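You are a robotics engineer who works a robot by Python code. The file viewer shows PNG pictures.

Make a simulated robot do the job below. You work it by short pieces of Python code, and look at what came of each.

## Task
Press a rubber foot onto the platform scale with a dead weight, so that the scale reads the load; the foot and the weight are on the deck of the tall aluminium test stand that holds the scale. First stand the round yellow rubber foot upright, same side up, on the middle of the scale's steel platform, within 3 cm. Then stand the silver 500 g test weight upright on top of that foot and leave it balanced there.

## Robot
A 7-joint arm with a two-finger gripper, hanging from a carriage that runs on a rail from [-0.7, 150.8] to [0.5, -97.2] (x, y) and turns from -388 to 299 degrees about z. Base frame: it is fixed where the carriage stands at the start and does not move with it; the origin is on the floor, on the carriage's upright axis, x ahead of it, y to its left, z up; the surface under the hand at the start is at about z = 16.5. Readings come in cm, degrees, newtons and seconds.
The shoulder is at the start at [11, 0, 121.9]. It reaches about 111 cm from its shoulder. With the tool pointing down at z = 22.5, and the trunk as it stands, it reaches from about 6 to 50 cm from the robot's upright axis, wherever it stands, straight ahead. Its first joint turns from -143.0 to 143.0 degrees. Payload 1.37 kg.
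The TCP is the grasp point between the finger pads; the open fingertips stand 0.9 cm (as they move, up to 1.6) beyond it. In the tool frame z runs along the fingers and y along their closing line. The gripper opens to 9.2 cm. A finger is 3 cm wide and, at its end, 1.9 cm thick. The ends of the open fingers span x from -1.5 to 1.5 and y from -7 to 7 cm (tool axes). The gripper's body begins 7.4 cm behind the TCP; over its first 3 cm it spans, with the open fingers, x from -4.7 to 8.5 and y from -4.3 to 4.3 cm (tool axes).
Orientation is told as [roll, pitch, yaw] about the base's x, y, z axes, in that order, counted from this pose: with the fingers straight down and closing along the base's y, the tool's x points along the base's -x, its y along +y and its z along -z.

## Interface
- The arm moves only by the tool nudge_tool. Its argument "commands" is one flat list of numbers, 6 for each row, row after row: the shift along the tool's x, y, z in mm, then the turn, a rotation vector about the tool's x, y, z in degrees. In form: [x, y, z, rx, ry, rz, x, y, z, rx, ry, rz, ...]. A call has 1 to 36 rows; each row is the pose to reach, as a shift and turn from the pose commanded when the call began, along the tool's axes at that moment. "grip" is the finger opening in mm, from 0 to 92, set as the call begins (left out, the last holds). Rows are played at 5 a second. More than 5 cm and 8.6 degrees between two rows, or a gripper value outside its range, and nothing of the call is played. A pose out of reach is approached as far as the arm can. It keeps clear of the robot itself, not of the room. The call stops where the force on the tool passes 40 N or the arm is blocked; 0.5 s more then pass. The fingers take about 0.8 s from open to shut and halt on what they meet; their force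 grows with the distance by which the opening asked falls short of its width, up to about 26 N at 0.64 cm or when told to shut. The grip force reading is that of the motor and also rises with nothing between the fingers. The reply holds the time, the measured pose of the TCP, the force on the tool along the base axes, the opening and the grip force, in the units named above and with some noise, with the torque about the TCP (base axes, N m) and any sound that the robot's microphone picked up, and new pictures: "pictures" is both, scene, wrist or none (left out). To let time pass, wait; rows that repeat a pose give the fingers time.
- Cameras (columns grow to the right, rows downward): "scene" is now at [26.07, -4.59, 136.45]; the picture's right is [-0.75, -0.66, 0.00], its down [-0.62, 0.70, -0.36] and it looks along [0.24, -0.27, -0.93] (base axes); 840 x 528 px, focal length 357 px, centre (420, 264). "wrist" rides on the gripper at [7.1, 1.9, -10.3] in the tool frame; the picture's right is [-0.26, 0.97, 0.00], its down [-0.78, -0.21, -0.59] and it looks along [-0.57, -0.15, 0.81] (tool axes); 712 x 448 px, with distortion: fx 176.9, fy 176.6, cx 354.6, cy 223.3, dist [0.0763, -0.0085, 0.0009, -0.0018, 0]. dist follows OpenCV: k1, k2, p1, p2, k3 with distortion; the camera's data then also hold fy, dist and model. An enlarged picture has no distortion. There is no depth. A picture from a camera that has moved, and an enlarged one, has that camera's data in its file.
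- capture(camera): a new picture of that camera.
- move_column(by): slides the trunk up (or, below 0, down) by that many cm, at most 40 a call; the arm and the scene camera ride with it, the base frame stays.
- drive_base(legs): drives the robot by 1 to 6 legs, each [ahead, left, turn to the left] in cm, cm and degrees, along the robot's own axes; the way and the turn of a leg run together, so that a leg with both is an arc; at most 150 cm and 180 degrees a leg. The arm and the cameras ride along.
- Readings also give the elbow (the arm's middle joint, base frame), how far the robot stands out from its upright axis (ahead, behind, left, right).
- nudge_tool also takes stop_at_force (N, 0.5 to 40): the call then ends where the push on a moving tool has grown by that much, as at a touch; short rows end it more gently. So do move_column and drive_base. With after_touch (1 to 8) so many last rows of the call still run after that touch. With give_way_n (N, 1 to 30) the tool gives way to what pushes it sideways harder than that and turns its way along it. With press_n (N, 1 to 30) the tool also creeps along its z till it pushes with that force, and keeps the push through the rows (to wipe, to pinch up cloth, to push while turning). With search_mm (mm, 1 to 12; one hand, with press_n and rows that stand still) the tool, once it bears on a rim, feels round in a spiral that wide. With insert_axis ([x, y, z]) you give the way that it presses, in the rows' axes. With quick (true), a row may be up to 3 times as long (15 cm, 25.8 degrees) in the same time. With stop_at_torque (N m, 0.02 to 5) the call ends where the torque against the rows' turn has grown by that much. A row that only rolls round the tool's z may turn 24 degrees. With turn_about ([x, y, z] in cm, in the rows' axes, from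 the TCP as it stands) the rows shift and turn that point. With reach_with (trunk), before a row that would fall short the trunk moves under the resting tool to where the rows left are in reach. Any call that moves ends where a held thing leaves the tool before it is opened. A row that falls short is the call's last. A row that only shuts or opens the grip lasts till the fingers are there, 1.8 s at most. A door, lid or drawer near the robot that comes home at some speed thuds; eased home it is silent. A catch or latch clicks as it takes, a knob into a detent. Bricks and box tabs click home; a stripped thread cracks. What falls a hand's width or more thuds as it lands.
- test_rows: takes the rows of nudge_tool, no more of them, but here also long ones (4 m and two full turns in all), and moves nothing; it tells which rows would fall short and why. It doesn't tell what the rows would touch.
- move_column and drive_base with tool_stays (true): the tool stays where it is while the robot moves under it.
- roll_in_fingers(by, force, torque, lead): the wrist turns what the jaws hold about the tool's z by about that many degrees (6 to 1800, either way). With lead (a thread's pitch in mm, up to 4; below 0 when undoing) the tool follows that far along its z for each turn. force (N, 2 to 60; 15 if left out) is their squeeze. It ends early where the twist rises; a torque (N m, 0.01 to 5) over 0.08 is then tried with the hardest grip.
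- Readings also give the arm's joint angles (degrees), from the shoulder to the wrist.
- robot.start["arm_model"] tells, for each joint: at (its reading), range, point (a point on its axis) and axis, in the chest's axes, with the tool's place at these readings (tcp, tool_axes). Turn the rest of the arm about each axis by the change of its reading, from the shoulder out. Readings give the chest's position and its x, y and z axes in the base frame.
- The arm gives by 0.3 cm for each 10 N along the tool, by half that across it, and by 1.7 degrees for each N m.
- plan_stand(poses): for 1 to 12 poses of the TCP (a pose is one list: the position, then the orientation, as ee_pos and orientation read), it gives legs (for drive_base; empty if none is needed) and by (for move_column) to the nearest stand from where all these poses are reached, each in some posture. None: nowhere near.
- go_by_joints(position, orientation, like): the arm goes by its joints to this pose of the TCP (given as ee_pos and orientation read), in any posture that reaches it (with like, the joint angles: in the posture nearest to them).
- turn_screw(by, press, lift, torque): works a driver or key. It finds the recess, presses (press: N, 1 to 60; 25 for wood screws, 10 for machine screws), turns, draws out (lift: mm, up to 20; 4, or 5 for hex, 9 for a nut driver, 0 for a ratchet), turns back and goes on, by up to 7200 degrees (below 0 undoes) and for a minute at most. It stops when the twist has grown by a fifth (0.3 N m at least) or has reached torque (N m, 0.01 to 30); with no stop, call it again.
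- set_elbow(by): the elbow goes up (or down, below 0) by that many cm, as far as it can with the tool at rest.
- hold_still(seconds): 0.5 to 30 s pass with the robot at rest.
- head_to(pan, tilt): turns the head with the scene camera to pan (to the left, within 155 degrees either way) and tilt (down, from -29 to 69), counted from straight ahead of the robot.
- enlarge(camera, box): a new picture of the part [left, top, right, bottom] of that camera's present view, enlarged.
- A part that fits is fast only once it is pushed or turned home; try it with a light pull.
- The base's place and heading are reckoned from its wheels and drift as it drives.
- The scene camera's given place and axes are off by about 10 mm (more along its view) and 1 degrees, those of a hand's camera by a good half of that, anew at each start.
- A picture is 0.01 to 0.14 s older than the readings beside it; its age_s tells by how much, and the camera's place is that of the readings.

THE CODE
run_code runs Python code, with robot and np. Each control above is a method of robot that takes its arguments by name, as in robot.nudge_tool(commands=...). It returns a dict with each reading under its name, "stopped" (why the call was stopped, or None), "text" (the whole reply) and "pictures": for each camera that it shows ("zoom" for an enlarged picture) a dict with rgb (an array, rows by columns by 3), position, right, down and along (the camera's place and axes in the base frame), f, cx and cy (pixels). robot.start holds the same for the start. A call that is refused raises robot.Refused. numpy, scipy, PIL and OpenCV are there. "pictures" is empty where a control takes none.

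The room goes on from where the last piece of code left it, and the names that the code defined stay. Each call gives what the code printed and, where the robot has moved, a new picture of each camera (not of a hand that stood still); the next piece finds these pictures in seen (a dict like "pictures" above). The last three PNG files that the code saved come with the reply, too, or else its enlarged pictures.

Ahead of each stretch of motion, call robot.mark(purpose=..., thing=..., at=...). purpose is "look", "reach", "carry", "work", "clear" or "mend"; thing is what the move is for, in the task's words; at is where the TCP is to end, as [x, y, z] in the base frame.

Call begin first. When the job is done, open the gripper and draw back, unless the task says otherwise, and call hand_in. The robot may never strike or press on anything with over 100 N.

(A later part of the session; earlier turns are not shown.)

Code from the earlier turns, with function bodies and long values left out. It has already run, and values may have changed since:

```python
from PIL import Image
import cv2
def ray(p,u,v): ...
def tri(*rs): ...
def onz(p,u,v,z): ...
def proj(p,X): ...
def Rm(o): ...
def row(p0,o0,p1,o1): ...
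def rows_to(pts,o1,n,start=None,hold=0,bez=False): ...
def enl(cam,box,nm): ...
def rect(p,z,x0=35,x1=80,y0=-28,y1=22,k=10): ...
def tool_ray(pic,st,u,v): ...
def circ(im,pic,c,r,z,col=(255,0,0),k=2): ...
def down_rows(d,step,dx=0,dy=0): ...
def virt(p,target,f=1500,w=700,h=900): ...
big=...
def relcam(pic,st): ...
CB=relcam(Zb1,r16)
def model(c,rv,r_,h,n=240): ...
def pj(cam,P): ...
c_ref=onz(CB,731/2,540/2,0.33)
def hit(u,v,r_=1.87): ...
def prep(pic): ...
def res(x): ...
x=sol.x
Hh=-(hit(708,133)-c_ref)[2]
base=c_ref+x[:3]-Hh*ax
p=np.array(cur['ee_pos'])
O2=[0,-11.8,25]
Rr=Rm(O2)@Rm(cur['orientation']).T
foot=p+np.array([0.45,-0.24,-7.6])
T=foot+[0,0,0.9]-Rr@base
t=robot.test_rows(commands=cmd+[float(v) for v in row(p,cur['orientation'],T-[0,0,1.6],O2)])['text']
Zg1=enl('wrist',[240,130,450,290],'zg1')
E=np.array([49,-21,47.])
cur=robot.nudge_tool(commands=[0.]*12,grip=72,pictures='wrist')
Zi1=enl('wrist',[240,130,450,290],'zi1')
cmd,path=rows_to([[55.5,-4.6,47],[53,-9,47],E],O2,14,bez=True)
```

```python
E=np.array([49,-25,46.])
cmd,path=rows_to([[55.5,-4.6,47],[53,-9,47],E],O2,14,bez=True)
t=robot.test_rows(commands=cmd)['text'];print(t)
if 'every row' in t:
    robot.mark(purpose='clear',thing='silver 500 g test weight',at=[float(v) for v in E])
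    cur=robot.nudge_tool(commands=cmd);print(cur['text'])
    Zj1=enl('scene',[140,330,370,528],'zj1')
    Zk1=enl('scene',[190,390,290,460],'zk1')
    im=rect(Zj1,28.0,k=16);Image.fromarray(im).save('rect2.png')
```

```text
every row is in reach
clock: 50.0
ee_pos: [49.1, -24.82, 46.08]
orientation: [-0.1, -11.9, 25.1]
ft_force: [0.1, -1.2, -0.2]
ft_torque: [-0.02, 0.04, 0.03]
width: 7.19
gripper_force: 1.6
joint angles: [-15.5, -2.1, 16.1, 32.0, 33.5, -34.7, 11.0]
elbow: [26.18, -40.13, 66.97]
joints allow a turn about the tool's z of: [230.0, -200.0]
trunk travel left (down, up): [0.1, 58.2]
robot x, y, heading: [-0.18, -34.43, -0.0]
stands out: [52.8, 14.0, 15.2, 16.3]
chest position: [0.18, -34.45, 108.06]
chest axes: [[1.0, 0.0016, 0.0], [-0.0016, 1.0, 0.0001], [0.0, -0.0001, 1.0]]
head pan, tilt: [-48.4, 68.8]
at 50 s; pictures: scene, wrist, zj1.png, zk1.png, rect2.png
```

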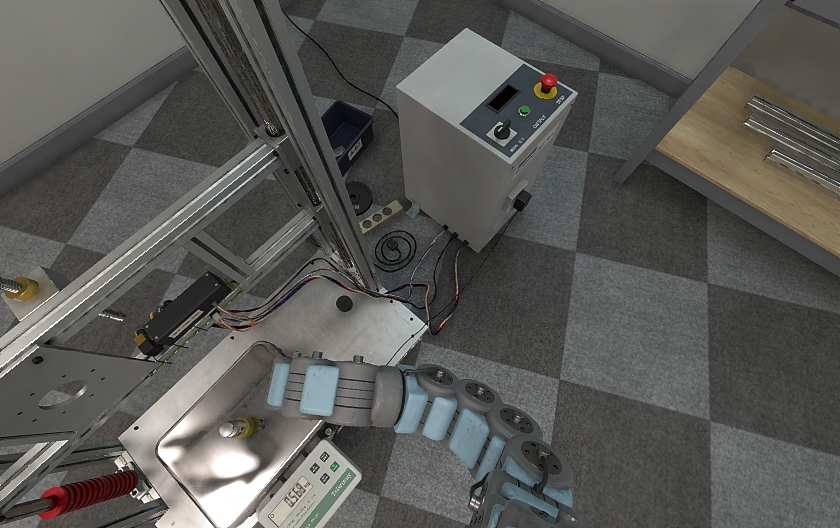

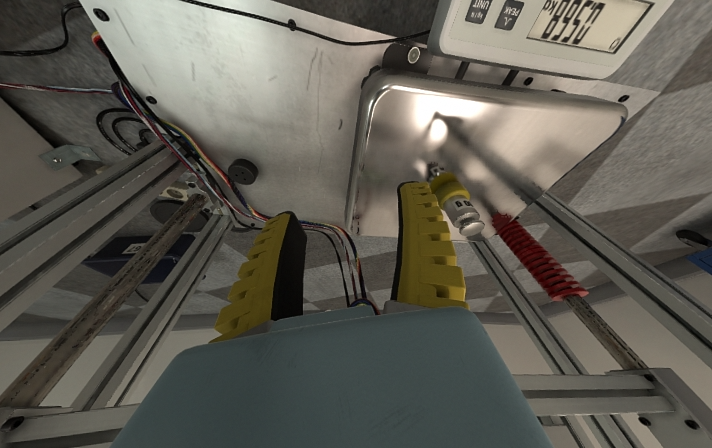

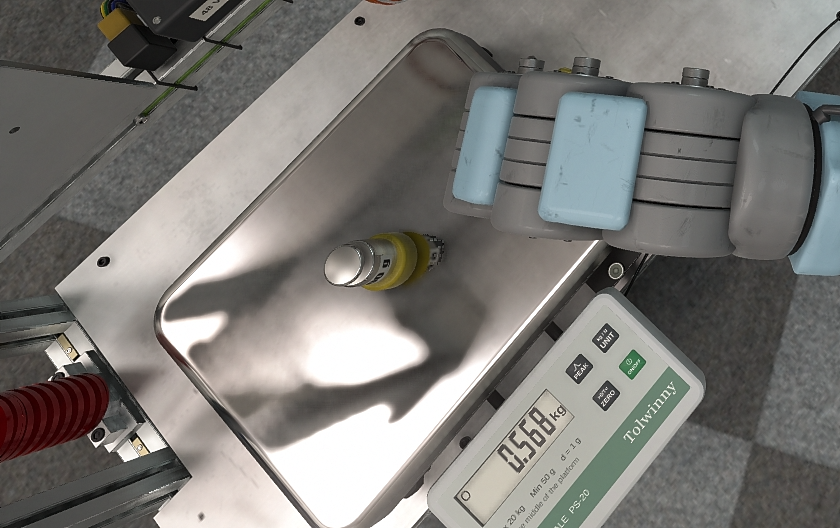

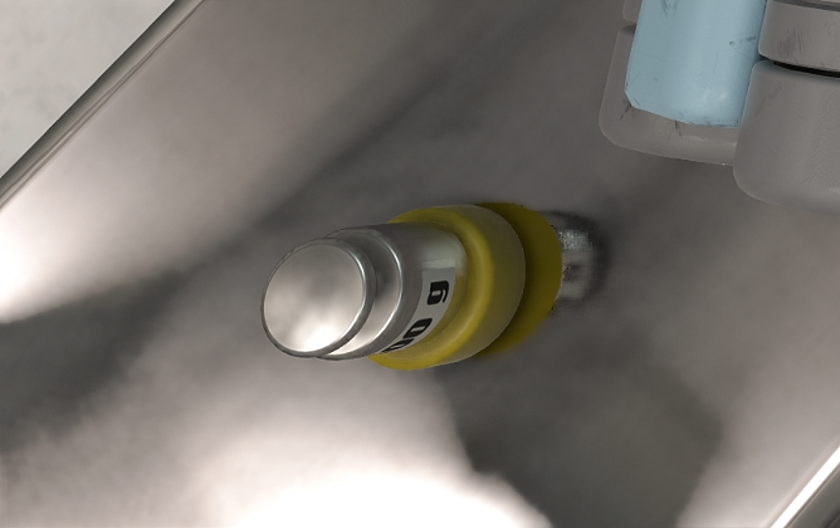

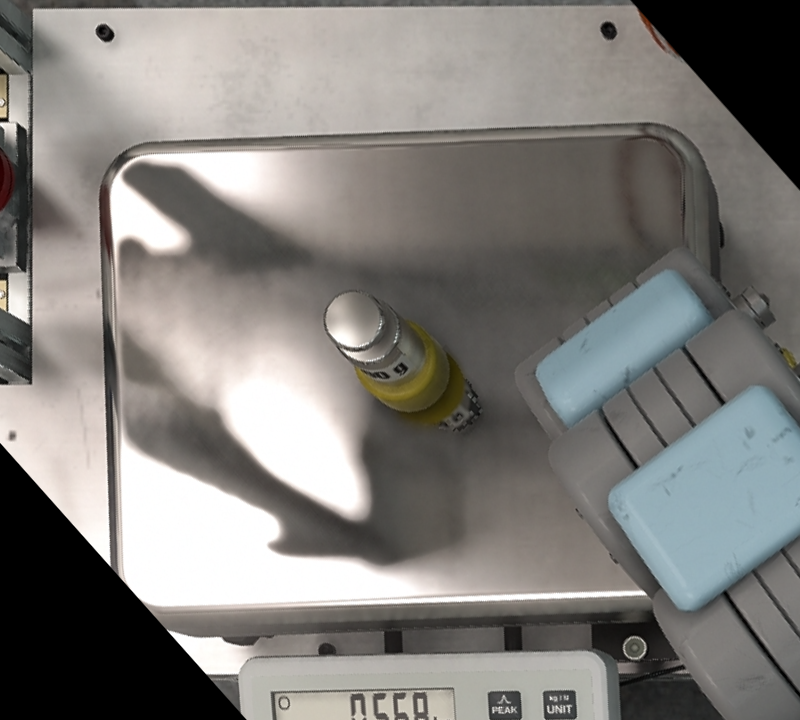

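Request:
hand_in()

```text
Handed in.
```

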